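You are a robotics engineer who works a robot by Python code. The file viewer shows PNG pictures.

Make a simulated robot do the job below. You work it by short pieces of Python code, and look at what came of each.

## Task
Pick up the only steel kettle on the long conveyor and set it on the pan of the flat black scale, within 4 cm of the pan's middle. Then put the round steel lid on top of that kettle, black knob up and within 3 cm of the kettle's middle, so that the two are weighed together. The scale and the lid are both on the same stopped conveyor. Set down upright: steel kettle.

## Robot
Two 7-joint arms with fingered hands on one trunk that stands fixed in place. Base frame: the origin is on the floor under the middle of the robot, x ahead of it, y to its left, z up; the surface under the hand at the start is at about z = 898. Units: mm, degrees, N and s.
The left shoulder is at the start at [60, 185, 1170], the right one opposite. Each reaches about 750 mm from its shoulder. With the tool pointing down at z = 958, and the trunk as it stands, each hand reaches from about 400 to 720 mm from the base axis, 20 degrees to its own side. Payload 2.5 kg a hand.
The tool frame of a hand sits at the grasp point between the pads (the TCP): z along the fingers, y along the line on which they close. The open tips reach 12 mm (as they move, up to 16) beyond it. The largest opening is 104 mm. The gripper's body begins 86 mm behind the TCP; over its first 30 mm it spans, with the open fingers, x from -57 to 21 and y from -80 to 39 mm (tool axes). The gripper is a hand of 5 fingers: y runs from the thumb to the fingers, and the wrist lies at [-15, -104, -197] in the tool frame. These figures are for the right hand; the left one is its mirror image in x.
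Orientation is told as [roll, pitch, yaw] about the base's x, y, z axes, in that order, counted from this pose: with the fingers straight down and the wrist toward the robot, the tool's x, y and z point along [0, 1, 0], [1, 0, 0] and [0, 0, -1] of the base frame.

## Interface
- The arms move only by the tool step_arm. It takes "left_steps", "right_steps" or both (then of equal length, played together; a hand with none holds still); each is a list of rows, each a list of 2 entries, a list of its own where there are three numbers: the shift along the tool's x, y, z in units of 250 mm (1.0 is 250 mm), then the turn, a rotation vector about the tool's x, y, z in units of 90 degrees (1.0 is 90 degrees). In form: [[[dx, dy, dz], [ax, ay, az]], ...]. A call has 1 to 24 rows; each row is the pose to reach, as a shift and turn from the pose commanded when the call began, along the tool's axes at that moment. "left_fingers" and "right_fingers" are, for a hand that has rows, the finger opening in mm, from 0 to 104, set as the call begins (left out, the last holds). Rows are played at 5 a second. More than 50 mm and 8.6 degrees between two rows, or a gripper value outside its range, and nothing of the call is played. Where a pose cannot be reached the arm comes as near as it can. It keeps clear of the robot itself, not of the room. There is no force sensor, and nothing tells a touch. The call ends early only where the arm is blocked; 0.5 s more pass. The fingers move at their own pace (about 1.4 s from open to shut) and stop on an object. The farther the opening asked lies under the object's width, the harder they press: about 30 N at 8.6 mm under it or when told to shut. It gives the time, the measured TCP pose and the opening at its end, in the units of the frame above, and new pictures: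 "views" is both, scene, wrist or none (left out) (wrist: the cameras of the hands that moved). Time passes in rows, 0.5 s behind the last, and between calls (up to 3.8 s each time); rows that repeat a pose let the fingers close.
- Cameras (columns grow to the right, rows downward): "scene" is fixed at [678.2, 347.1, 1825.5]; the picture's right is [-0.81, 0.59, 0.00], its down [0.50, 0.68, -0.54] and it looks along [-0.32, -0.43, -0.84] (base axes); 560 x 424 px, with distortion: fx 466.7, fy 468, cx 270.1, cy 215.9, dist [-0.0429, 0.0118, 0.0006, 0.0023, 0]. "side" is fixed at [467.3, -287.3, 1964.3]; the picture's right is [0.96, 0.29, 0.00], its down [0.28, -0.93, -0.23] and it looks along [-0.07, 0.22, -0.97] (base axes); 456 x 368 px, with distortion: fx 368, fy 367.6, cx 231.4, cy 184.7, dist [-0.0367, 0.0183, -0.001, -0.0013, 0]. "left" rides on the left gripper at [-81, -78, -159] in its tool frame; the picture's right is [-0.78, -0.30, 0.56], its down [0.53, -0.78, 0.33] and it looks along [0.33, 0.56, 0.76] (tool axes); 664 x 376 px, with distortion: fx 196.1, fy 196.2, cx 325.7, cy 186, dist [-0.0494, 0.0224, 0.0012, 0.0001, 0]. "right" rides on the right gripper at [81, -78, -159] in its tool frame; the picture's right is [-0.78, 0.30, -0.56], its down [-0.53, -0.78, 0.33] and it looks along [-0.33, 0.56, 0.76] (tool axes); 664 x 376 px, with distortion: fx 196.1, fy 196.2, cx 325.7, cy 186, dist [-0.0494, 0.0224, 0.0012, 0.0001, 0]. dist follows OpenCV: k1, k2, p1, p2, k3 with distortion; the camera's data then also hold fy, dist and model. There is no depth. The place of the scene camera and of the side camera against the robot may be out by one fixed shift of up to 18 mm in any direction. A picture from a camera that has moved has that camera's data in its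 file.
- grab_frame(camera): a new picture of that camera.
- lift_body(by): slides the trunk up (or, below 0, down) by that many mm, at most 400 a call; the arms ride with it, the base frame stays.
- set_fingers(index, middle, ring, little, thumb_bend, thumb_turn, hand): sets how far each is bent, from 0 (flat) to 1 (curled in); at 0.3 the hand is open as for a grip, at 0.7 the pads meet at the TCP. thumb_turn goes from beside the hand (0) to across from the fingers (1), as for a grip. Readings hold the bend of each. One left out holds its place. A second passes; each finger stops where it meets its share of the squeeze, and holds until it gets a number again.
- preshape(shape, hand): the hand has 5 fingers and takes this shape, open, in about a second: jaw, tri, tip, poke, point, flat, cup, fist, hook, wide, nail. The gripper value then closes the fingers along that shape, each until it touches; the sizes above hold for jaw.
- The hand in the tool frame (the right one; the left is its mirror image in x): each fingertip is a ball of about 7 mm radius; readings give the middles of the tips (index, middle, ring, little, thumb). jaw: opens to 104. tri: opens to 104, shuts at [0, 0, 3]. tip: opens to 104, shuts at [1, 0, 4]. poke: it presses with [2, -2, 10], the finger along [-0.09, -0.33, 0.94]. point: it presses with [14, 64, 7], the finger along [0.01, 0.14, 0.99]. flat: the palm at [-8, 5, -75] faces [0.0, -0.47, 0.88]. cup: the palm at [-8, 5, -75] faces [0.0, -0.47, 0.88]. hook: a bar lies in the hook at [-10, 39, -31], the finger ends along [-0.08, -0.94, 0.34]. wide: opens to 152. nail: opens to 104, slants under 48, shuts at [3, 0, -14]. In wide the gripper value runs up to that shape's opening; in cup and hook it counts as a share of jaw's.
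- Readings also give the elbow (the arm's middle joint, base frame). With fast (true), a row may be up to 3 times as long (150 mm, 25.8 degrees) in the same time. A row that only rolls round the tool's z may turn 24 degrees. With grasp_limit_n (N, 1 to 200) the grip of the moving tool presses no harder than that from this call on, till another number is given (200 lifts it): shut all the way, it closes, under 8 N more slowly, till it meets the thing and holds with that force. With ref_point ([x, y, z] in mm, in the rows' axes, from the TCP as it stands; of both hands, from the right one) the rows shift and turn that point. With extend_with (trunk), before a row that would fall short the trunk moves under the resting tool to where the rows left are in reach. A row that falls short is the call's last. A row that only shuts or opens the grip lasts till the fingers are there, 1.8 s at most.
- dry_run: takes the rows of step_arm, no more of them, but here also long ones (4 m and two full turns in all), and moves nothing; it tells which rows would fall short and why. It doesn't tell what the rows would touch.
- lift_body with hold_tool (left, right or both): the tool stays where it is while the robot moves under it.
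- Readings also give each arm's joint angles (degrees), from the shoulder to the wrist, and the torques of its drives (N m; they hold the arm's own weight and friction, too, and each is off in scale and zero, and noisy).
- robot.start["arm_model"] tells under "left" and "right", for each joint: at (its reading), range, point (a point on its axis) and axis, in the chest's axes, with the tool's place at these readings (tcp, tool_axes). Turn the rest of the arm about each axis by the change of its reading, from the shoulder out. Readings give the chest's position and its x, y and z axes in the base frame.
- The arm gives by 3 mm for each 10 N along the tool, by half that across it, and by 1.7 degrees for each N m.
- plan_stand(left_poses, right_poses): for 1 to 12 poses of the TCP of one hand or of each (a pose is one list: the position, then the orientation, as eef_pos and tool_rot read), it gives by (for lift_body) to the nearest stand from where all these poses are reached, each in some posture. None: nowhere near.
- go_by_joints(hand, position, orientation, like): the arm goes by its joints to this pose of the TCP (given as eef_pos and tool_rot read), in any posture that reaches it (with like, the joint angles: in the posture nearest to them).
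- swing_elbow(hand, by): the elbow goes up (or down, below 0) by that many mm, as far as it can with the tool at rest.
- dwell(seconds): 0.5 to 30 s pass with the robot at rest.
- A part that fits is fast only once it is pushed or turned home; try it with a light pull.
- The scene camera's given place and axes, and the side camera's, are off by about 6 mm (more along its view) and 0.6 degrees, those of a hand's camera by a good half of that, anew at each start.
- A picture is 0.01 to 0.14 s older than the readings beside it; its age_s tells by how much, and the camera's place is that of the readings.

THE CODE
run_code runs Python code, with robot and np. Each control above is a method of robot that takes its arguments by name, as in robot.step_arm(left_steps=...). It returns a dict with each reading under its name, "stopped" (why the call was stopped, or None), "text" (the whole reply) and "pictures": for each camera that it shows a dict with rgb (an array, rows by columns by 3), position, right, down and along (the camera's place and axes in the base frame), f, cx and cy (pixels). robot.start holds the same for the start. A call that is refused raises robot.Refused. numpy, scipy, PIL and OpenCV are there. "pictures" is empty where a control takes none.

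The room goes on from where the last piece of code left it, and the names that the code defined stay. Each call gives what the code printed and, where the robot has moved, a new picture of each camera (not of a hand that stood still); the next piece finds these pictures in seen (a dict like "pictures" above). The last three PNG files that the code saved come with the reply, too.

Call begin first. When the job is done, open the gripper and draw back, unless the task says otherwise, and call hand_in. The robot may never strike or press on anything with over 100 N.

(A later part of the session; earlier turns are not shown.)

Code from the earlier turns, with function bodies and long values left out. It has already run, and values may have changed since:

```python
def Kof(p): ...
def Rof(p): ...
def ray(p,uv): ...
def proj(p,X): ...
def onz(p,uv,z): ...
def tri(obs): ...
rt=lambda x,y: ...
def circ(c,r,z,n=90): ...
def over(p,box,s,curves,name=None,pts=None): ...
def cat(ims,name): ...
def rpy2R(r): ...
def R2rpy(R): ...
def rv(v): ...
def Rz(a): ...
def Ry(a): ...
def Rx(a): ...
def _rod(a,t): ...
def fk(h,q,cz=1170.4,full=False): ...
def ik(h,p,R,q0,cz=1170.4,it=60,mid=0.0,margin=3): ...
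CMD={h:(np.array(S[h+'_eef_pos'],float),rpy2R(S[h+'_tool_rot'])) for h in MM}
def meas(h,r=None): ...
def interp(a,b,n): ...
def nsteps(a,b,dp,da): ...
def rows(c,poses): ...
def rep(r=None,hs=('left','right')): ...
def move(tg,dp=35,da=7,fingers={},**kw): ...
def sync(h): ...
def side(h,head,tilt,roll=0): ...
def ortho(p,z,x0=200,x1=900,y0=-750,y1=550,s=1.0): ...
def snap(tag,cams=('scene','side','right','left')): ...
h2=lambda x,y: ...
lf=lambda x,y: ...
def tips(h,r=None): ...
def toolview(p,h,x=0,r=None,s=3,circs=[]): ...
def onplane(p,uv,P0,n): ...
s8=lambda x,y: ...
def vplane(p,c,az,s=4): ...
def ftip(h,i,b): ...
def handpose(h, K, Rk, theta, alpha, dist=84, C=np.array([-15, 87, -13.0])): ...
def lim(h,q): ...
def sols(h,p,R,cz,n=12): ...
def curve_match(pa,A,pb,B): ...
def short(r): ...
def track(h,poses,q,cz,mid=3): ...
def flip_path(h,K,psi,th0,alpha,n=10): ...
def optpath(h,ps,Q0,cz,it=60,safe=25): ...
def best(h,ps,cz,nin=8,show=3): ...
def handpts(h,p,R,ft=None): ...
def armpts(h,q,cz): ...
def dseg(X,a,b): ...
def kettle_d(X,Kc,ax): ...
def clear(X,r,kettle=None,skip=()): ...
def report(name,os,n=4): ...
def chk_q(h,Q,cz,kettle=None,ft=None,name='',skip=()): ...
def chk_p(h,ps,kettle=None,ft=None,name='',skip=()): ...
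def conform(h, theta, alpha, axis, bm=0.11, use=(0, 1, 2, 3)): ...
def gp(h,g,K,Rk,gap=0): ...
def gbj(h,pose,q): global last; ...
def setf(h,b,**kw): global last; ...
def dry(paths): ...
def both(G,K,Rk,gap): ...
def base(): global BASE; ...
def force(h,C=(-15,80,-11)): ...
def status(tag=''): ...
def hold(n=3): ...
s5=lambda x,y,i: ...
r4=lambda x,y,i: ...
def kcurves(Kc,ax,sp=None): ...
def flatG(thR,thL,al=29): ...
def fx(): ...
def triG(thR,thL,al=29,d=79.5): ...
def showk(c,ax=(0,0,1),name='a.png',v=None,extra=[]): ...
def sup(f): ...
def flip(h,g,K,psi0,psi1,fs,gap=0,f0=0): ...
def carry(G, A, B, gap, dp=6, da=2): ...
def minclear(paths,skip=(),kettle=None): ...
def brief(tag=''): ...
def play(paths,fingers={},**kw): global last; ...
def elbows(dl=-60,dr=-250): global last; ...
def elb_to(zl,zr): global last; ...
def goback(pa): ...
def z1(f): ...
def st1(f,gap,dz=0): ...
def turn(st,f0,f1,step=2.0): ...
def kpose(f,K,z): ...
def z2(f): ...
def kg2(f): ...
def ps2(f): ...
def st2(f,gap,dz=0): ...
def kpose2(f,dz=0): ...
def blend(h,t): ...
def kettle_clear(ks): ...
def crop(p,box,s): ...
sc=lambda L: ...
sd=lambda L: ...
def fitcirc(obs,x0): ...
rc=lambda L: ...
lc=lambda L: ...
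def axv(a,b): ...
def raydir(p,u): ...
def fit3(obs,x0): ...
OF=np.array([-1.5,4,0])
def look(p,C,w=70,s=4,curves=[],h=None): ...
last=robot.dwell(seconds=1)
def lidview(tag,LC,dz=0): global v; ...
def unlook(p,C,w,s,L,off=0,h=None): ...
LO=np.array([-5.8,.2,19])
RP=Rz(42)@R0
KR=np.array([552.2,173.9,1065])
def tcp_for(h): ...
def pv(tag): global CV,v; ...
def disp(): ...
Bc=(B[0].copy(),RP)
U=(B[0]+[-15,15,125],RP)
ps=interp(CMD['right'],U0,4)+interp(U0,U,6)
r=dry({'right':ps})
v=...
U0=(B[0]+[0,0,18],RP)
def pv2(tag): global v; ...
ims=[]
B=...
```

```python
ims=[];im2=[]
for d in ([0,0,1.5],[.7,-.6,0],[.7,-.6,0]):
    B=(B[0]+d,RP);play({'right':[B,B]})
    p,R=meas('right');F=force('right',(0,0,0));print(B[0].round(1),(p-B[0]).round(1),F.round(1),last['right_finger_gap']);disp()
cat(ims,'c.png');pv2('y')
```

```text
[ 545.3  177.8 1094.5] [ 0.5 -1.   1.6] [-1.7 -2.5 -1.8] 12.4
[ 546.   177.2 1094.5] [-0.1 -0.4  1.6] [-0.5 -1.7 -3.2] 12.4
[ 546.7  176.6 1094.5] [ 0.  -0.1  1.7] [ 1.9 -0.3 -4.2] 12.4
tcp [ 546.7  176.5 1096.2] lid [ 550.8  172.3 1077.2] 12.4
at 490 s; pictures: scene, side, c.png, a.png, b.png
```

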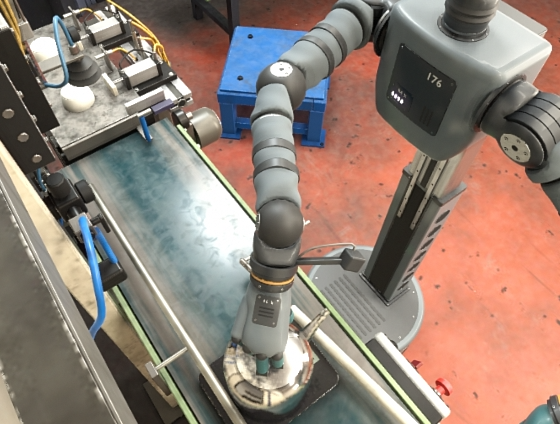

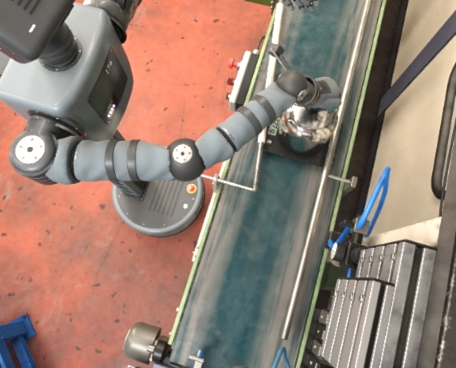

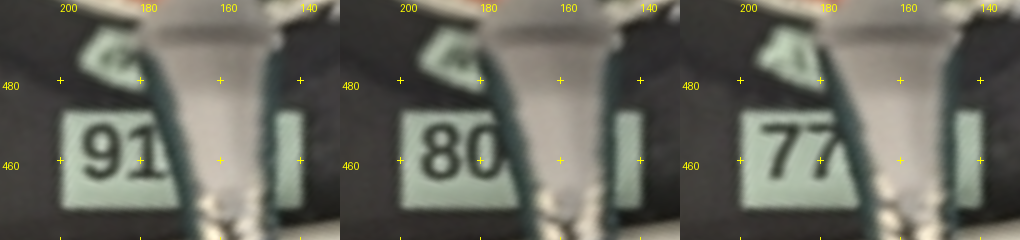

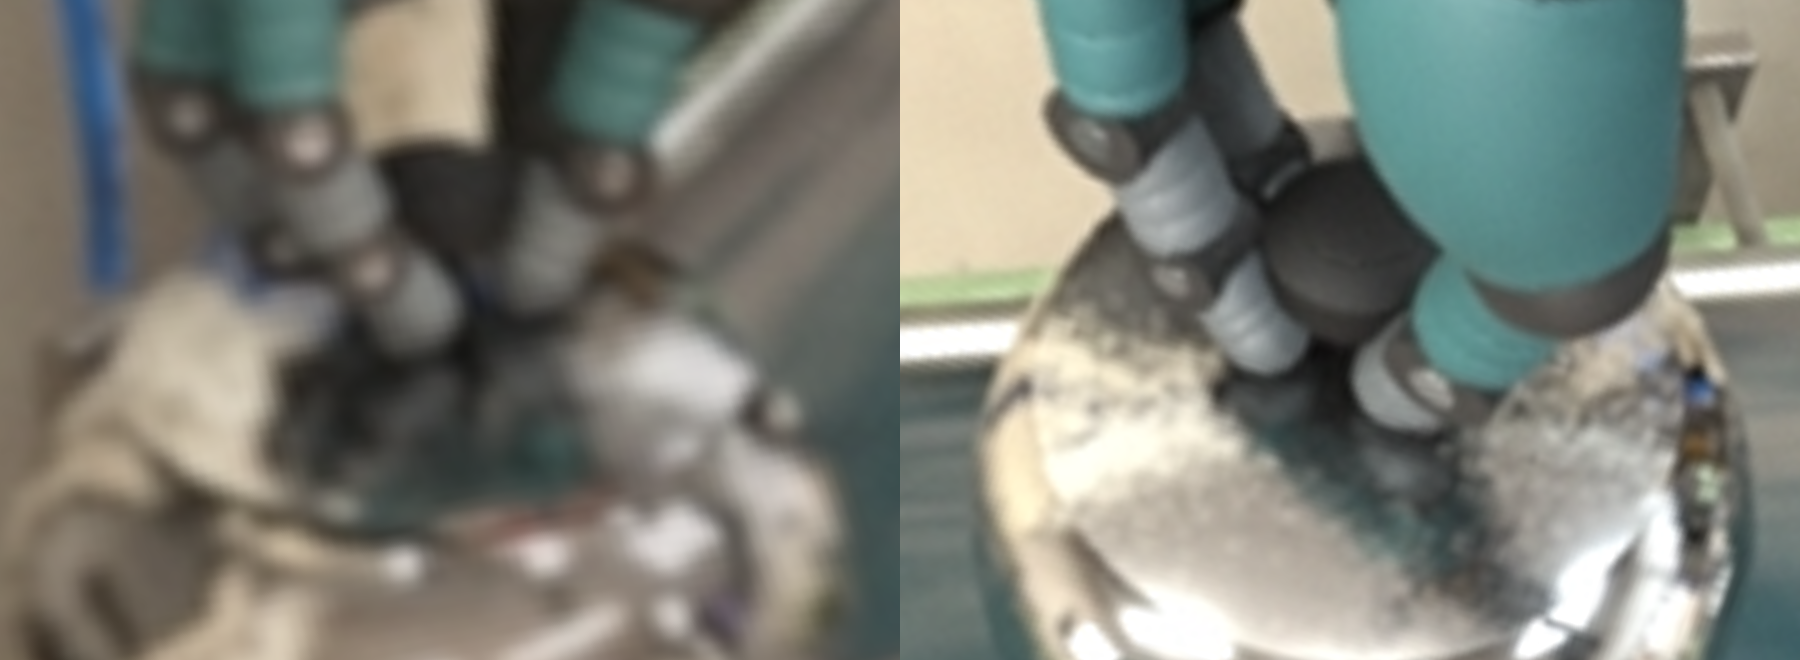

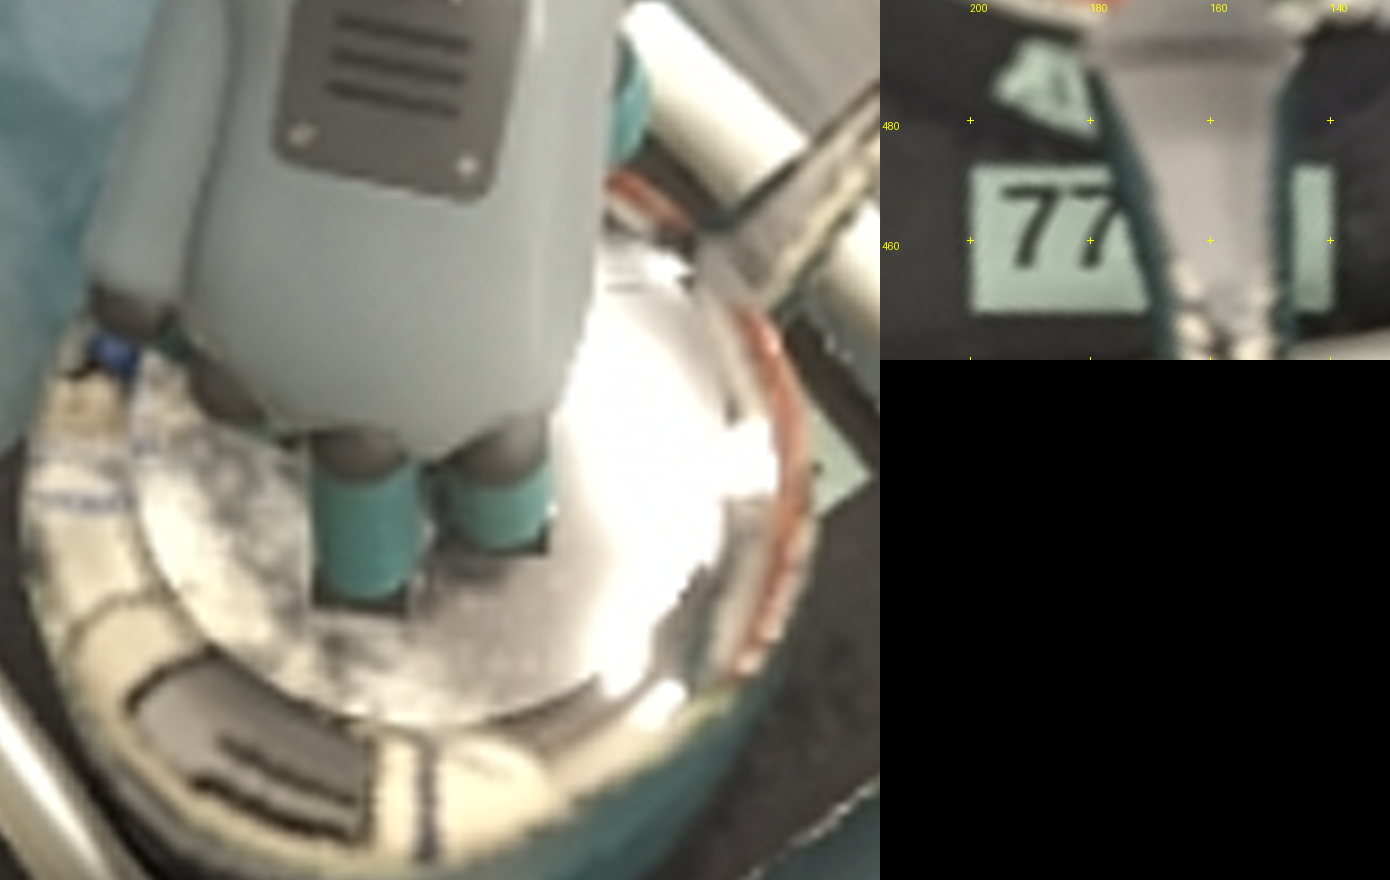

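```python
ims=[];im2=[]
def stp(d,f=None,n=2):
    global B
    B=(B[0]+d,RP);play({'right':[B]*n},fingers={} if f is None else {'right':f})
    p,R=meas('right');F=force('right',(0,0,0));print(B[0].round(1),(p-B[0]).round(1),F.round(1),last['right_finger_gap']);disp()
stp([0,0,3]);stp([0,0,-.5],24,4);stp([0,0,0],40,4)
cat(ims,'c.png');pv2('y')
```

```text
[ 546.7  176.6 1097.5] [ 0.2 -0.8 -0.1] [-0.9 -2.9  1.5] 12.5
[ 546.7  176.6 1097. ] [ 1.5 -0.8  1.7] [-0.8 -0.9 -1.6] 22.1
[ 546.7  176.6 1097. ] [ 0.5 -0.2  0.9] [-2.7 -2.5 -2.5] 41.9
tcp [ 547.2  176.4 1097.9] lid [ 551.3  172.3 1078.9] 41.9
at 495 s; pictures: scene, right, side, c.png, a.png, b.png
```

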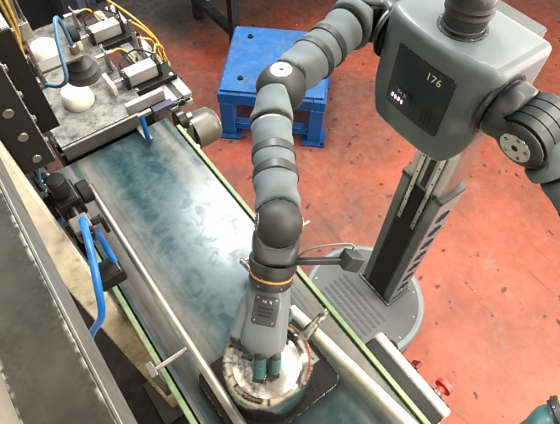

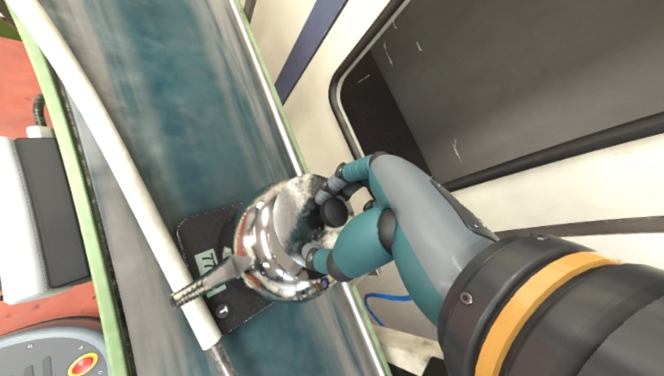

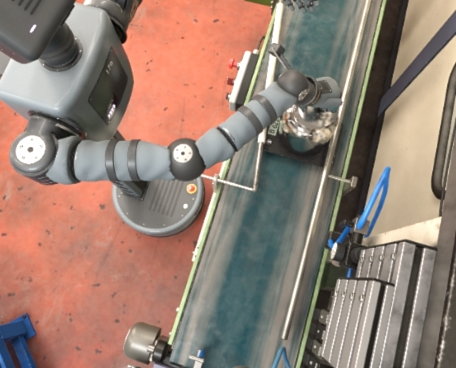

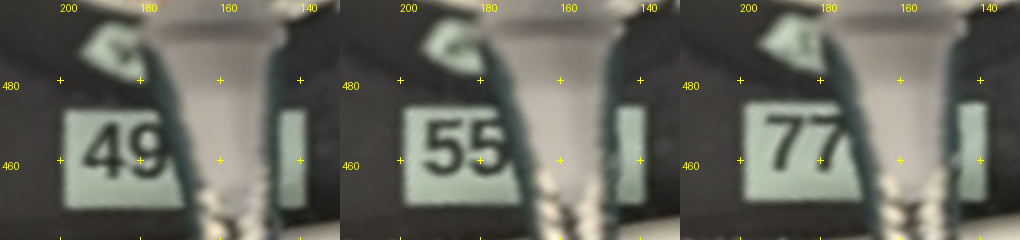

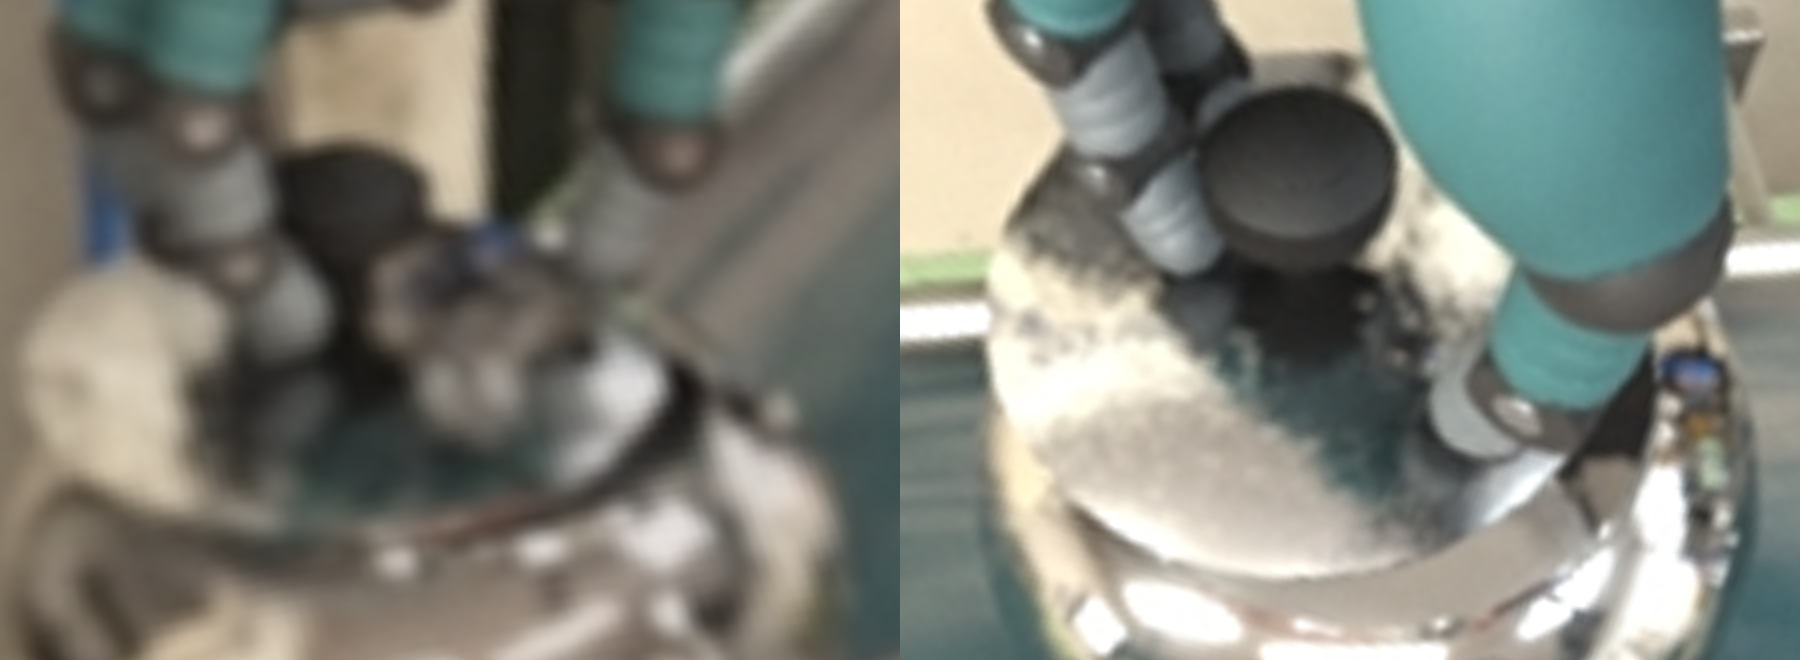

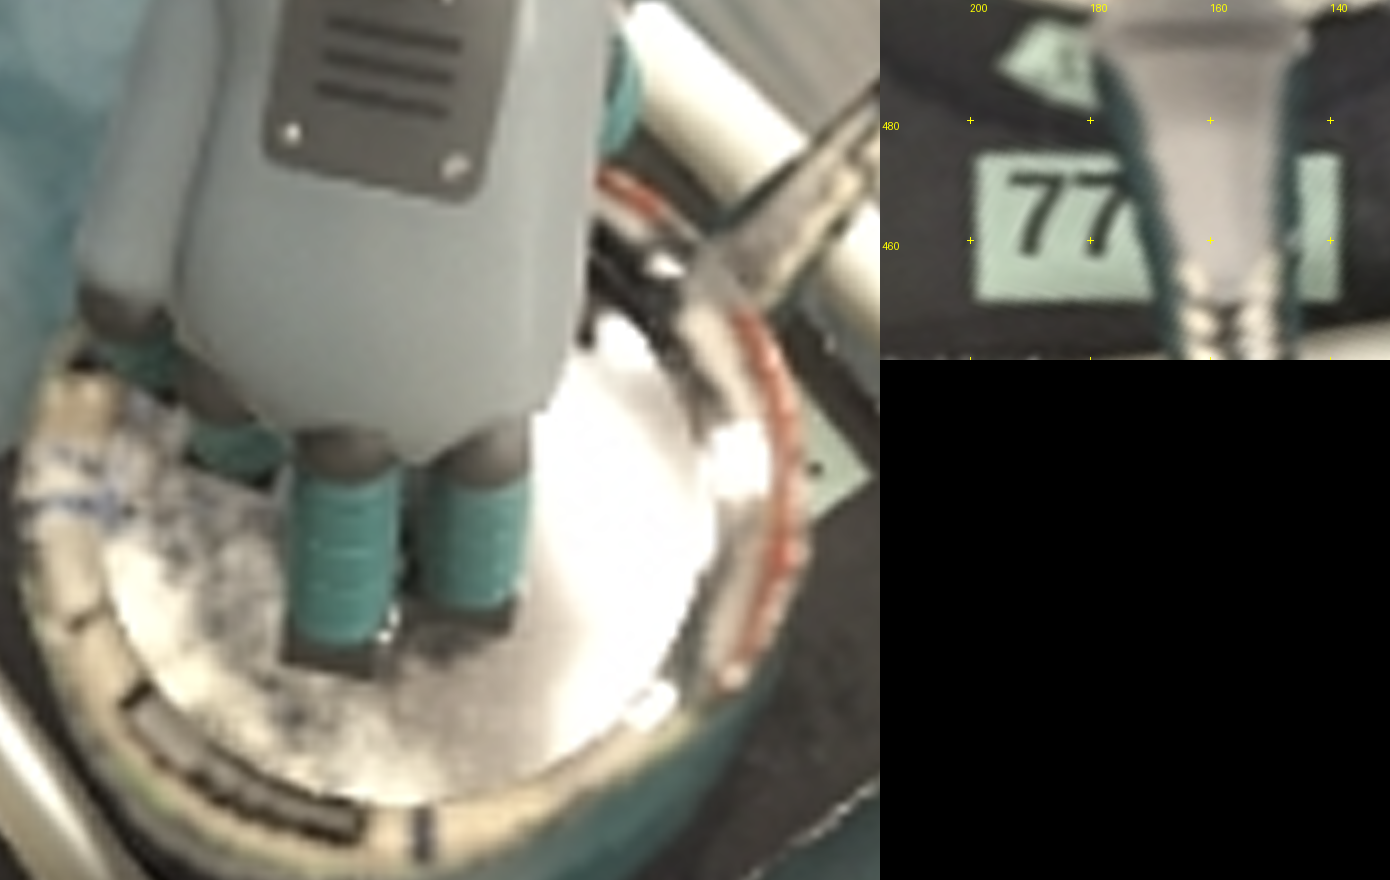

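```python
old=list(im2);ims=[];im2=[]
stp([0,0,1],26,3);stp([0,0,0],0,4);print(last['right_fingertips'])
cat(old+im2,'c.png');pv2('z')
```

```text
[ 546.7  176.6 1098. ] [ 0.  -0.1 -0.6] [-0.5 -0.6  0.9] 20.4
[ 546.7  176.6 1098. ] [-0.1 -0.2 -0.7] [-0.4 -1.2  0.7] 13.0
[[7.5, 3.5, 1.7], [-8.7, 12.5, 0.7], [-24.5, -7.0, -57.4], [-35.6, -8.2, -64.6], [-0.3, -5.3, 0.5]]
tcp [ 546.6  176.4 1097.3] lid [ 550.6  172.2 1078.3] 13.0
at 499 s; pictures: scene, right, side, c.png, a.png, b.png
```

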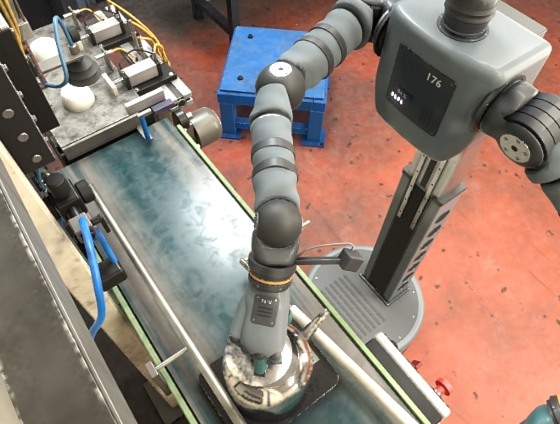

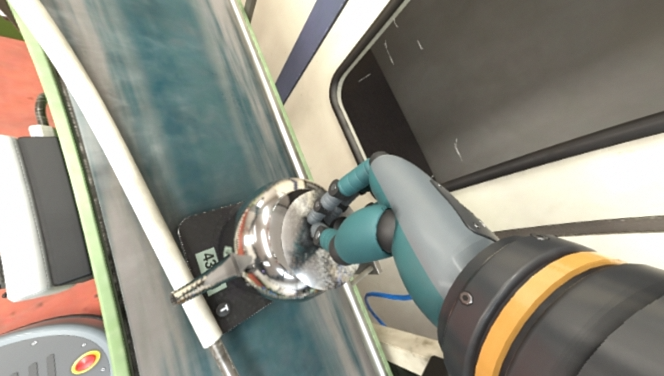

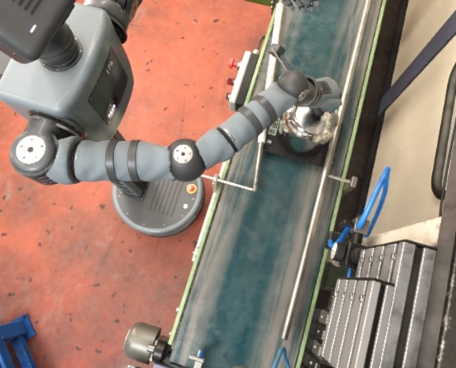

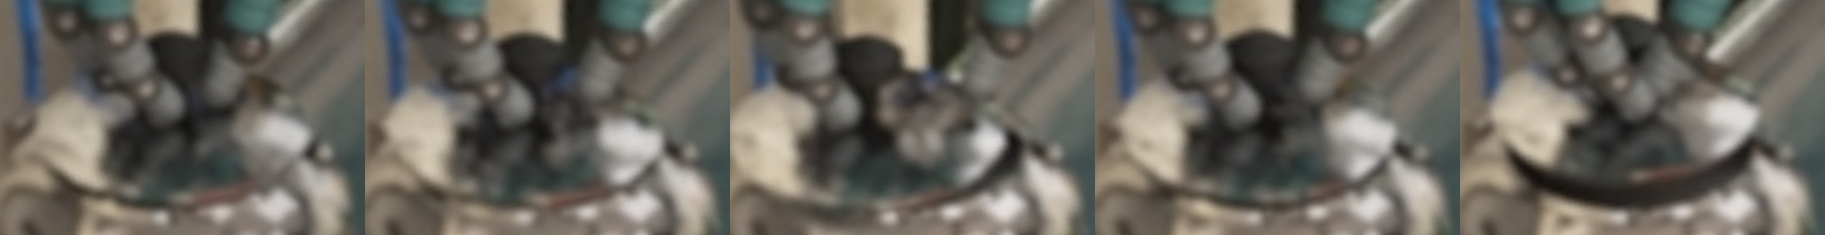

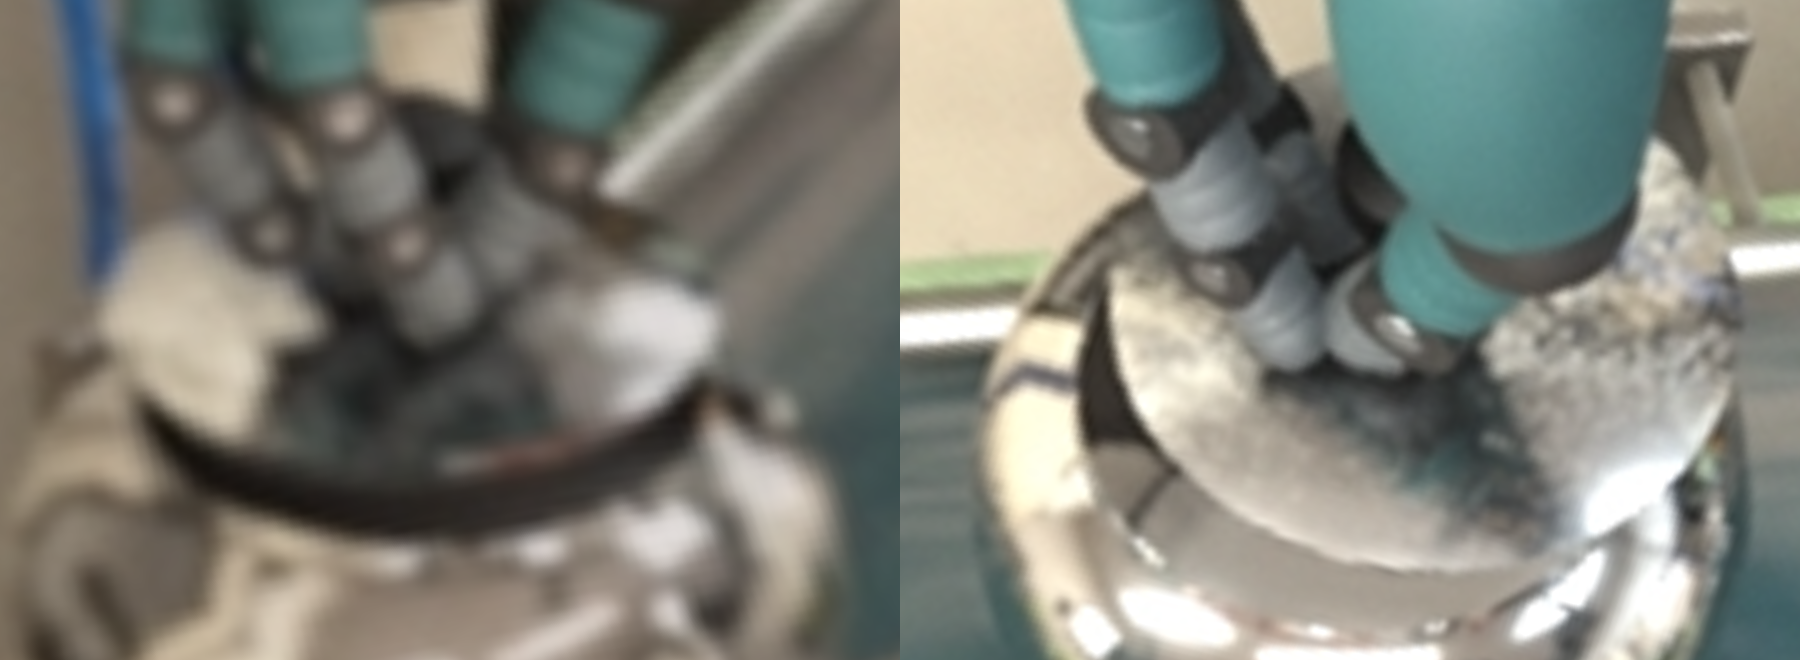

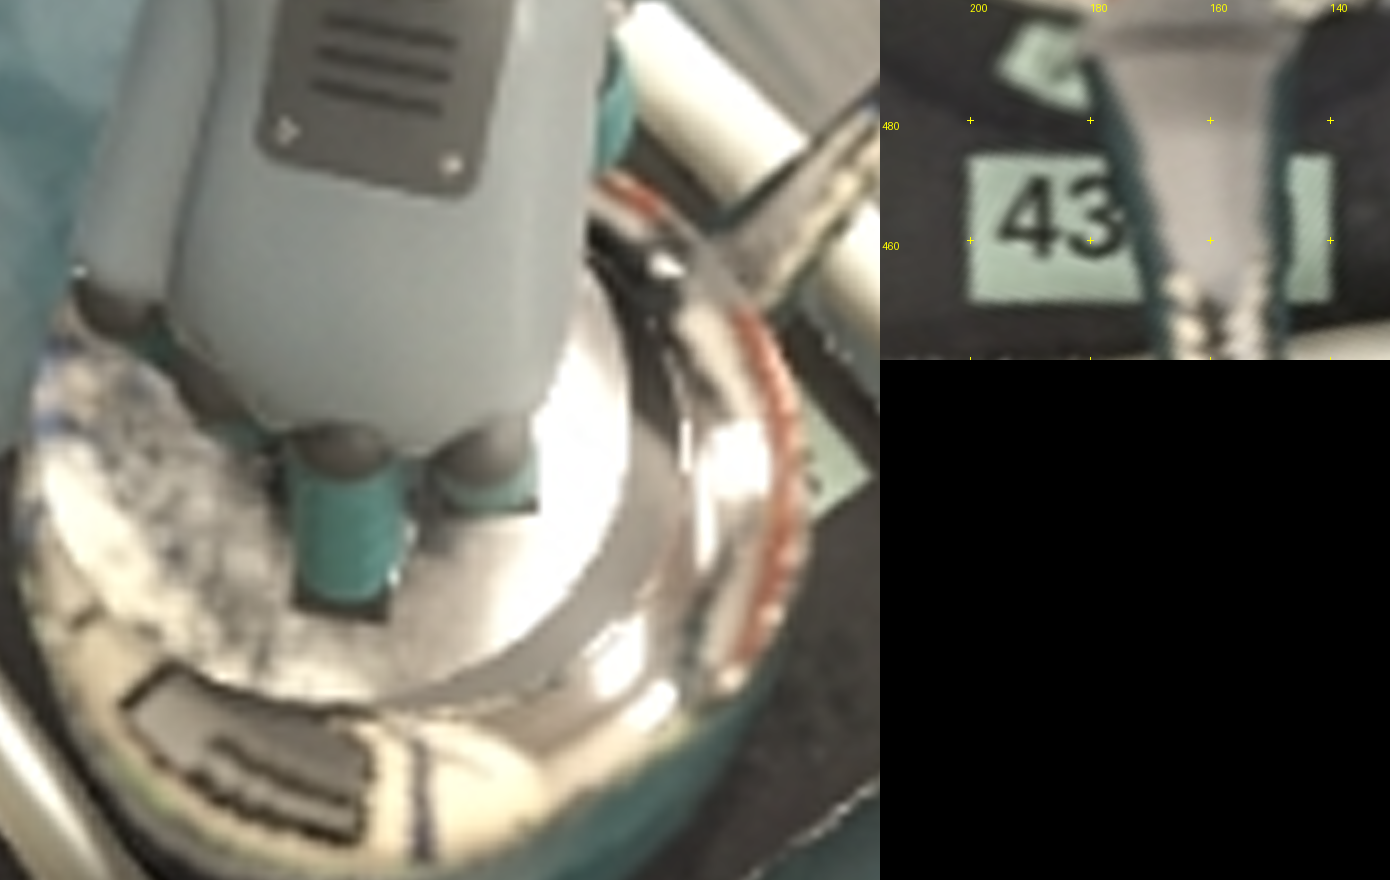

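```python
ims=[];im2=[]
ex=RP[:,0]
stp(ex*2+[0,0,1.5]);stp(ex*6+[0,0,1]);stp(ex*3+[0,0,8]);stp([0,0,30],n=3)
play({'right':[B]*4},fingers={'right':52})
cat(ims,'c.png');pv2('z')
```

```text
[ 545.3  178.1 1099.5] [-0.9 -1.5 -1.2] [-0.5 -1.5  0.8] 0.2
[ 541.3  182.5 1100.5] [-0.7  0.2 -1. ] [-0.1 -1.2  0.2] 0.2
[ 539.3  184.8 1108.5] [-0.8 -1.2 -0.7] [ 0.  -1.4 -0.1] 0.2
[ 539.3  184.8 1138.5] [-1.1 -2.9  2.3] [-1.  -2.8  1.1] 0.2
tcp [ 538.1  181.8 1140.9] lid [ 542.1  177.6 1121.9] 51.9
at 504 s; pictures: scene, right, side, c.png, a.png, b.png
```

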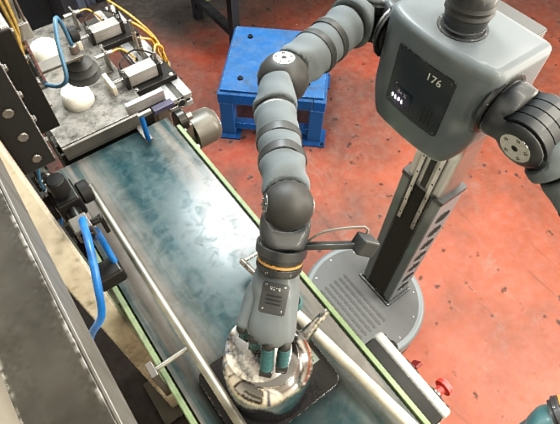

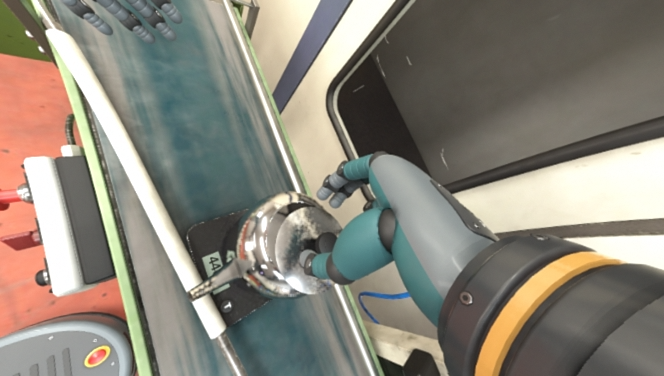

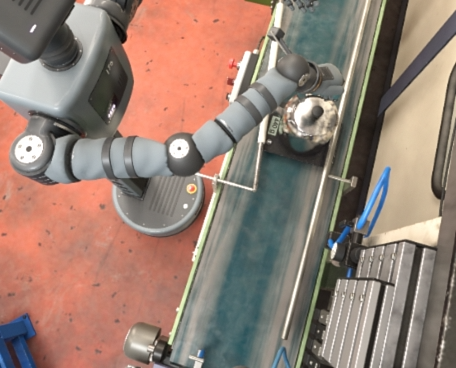

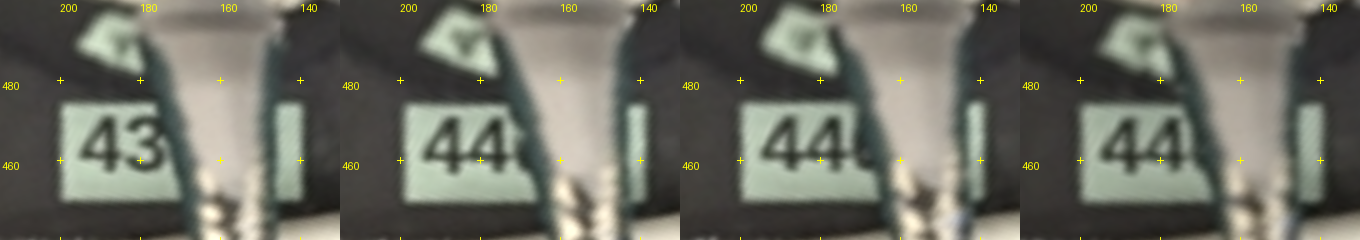

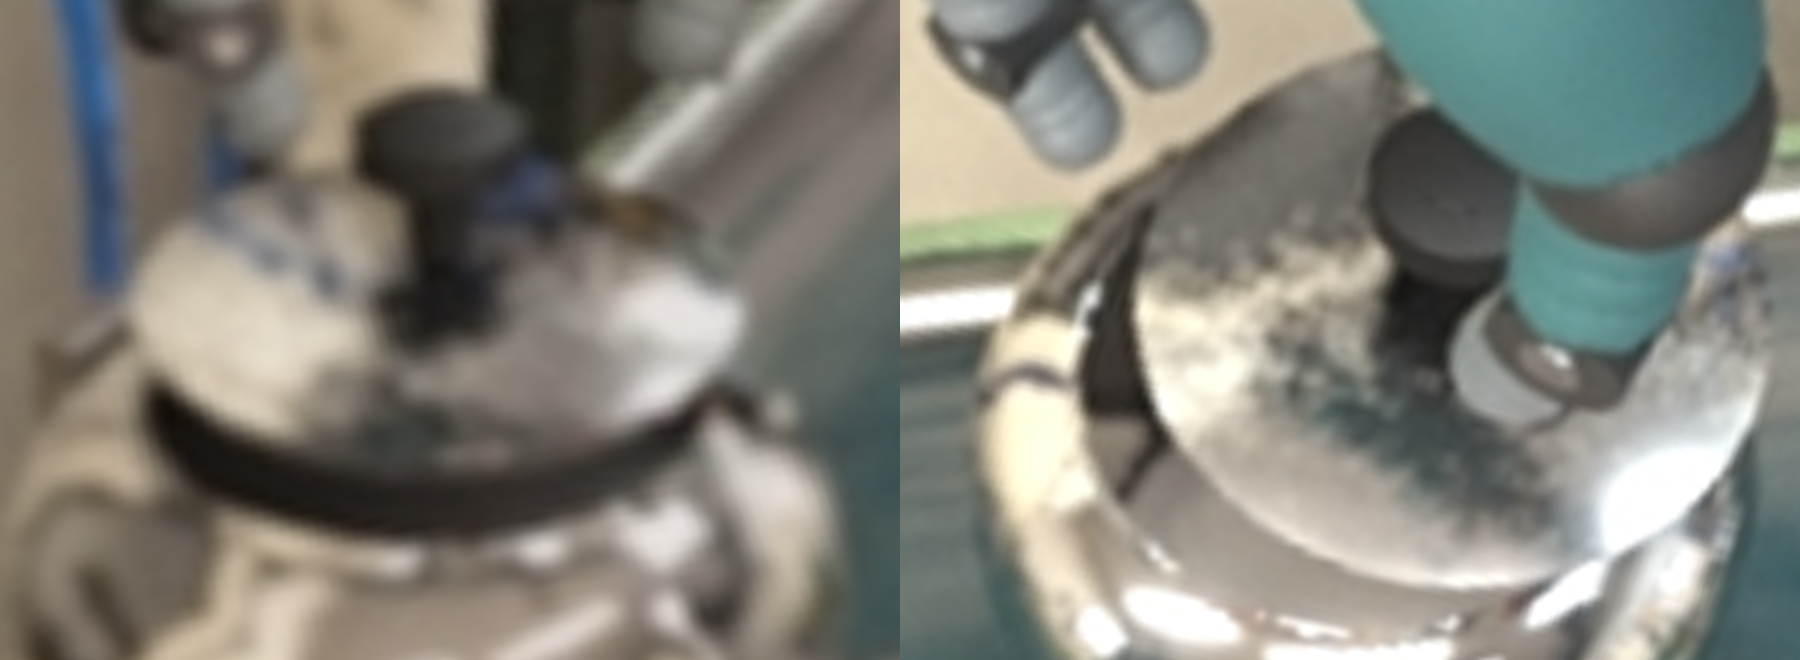

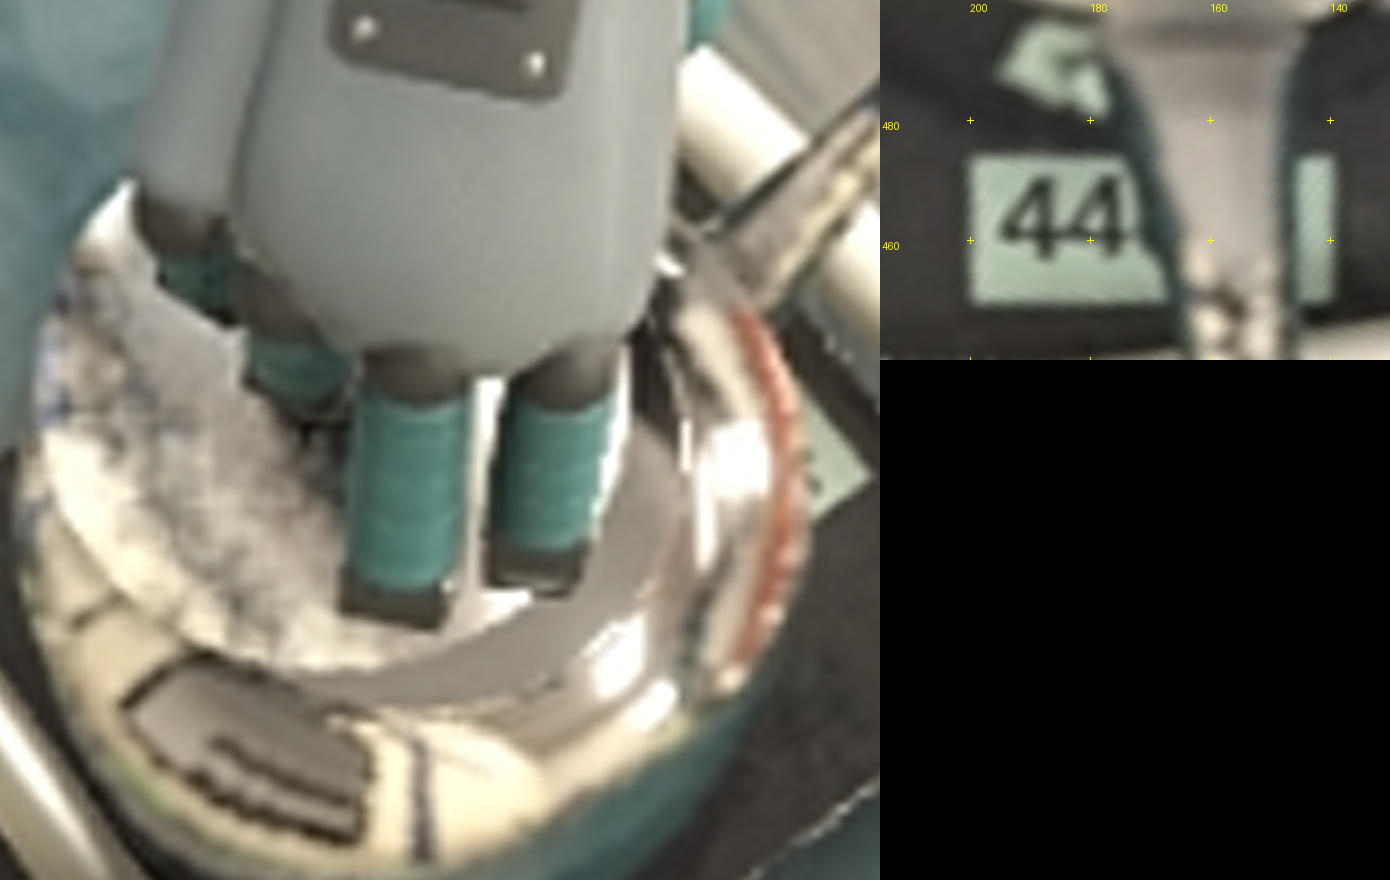

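```python
B=(np.array([559.1,157.3,1135.]),RP);play({'right':interp(CMD['right'],B,3)})
B=(np.array([559.1,157.3,1112.]),RP);play({'right':interp(CMD['right'],B,4)+[B]});base();brief()
def pv3(tag,K=None):
    global v
    v=snap(tag);p,R=meas('right');tp=np.array(last['right_fingertips'])[[0,1,4]]@R.T+p
    print('tcp',p.round(1),'tips',tp.round(1).tolist(),last['right_finger_gap'])
    K=p-[0,0,5] if K is None else K
    cv=[circ(t,7,t[2]) for t in tp]+[circ(p,14.2,p[2]-3)]
    cat([look(v['left'],K,60,7,cv,h=45),look(v['right'],K,60,7,cv,h=45)],'a.png')
    cat([look(v['side'],K,70,5,[c-OF for c in cv]),ortho(v['right'],921,440,500,130,215,6)],'b.png')
pv3('rg')
```

```text
l e=[ 0.9  0.6 -3.2] q=[-14.  60.  40.  94.  94. -73.  71.] m=42 r e=[-0.2  0.1  0.1] q=[ 91.  -9. -86.  45.  78. -57.  15.] m=14 506.8 1292.7
tcp [ 558.9  157.4 1112.1] tips [[577.7, 186.1, 1108.1], [588.4, 173.1, 1108.5], [533.4, 134.6, 1108.8]] 51.9
at 507 s; pictures: scene, right, side, a.png, b.png
```

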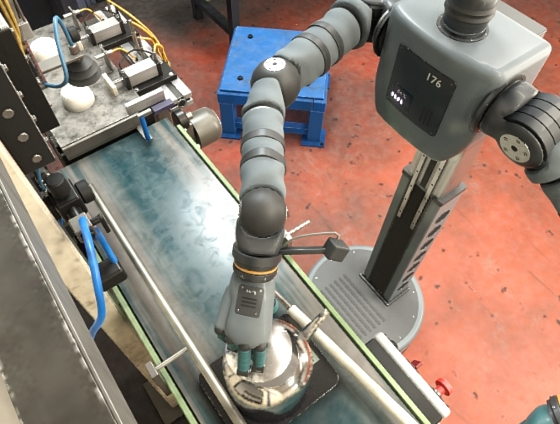

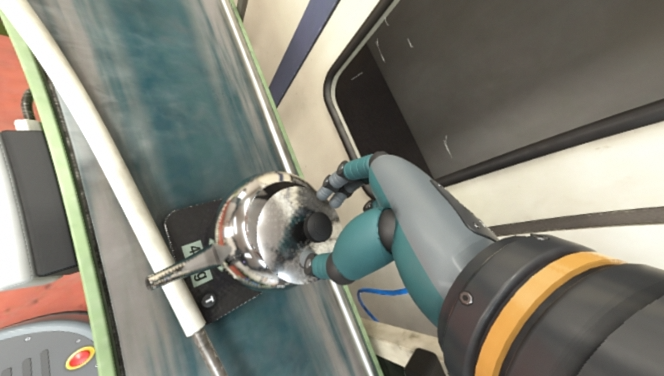

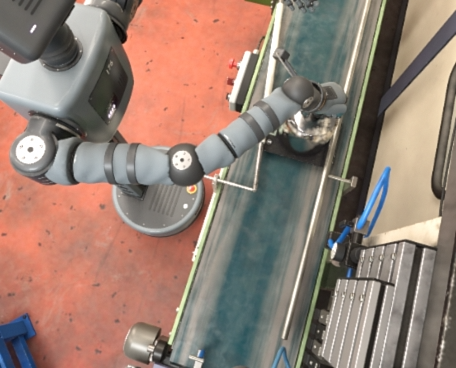

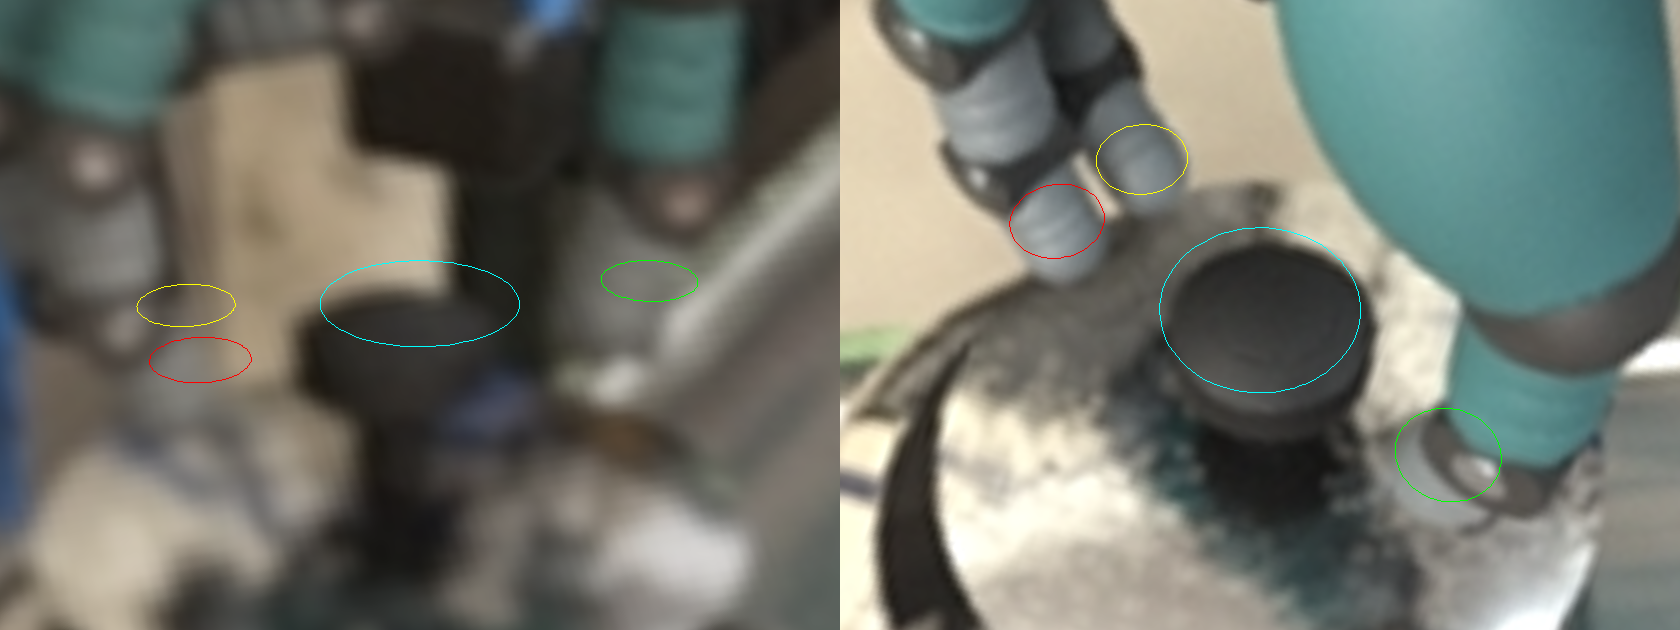

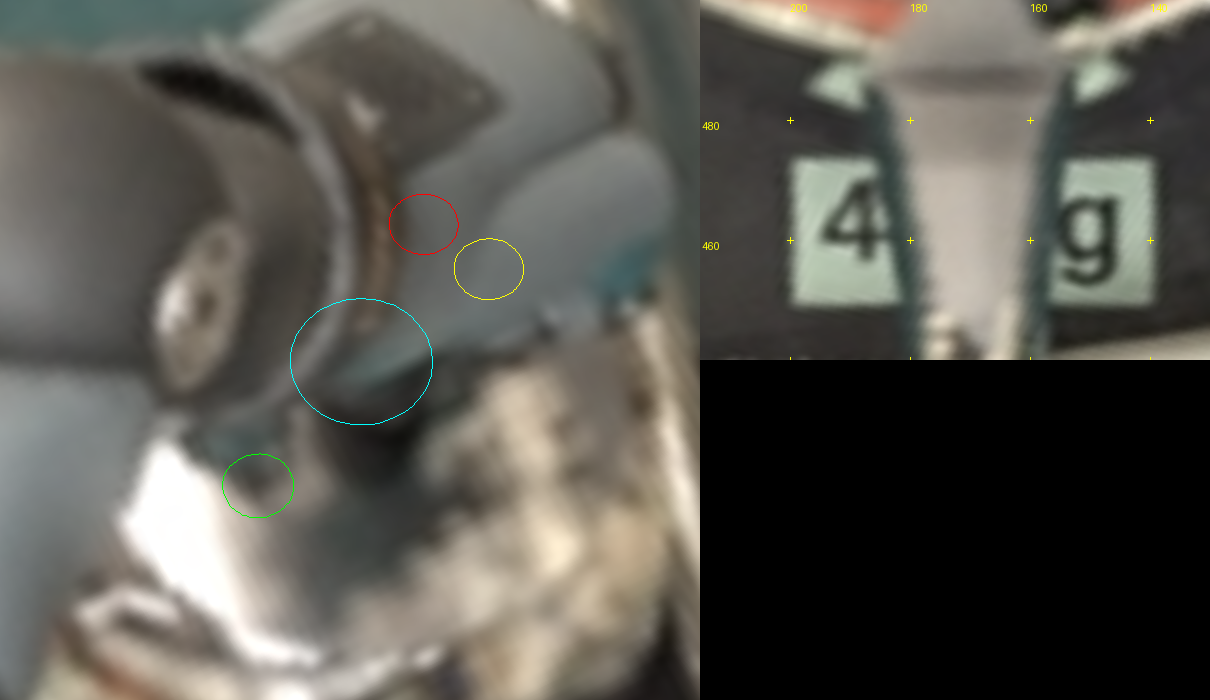

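```python
ims=[];im2=[]
stp([-.3,-.7,-2]);stp([0,0,0],33,3)
play({'right':[B]*5},fingers={'right':21},grasp_limit_n=8);print(last['right_fingertips'])
stp([0,0,0]);pv3('rg2')
```

```text
[ 558.8  156.6 1110. ] [ 0.1 -0.4  0.9] [-0.1 -0.1  0.2] 51.9
[ 558.8  156.6 1110. ] [-0.1 -0.2  1. ] [-0.8 -1.3  1. ] 32.4
[[9.2, 18.9, 3.8], [-8.4, 18.7, 3.6], [-24.8, -5.8, -65.0], [-37.4, -5.4, -70.5], [-0.1, -20.4, 3.2]]
[ 558.8  156.6 1110. ] [-0.2 -0.   0.8] [-1.4 -2.3  1.8] 24.5
tcp [ 558.6  156.6 1110.8] tips [[566.5, 176.1, 1107.0], [578.8, 163.1, 1106.7], [544.5, 144.2, 1107.5]] 24.5
at 511 s; pictures: scene, right, side, a.png, b.png
```

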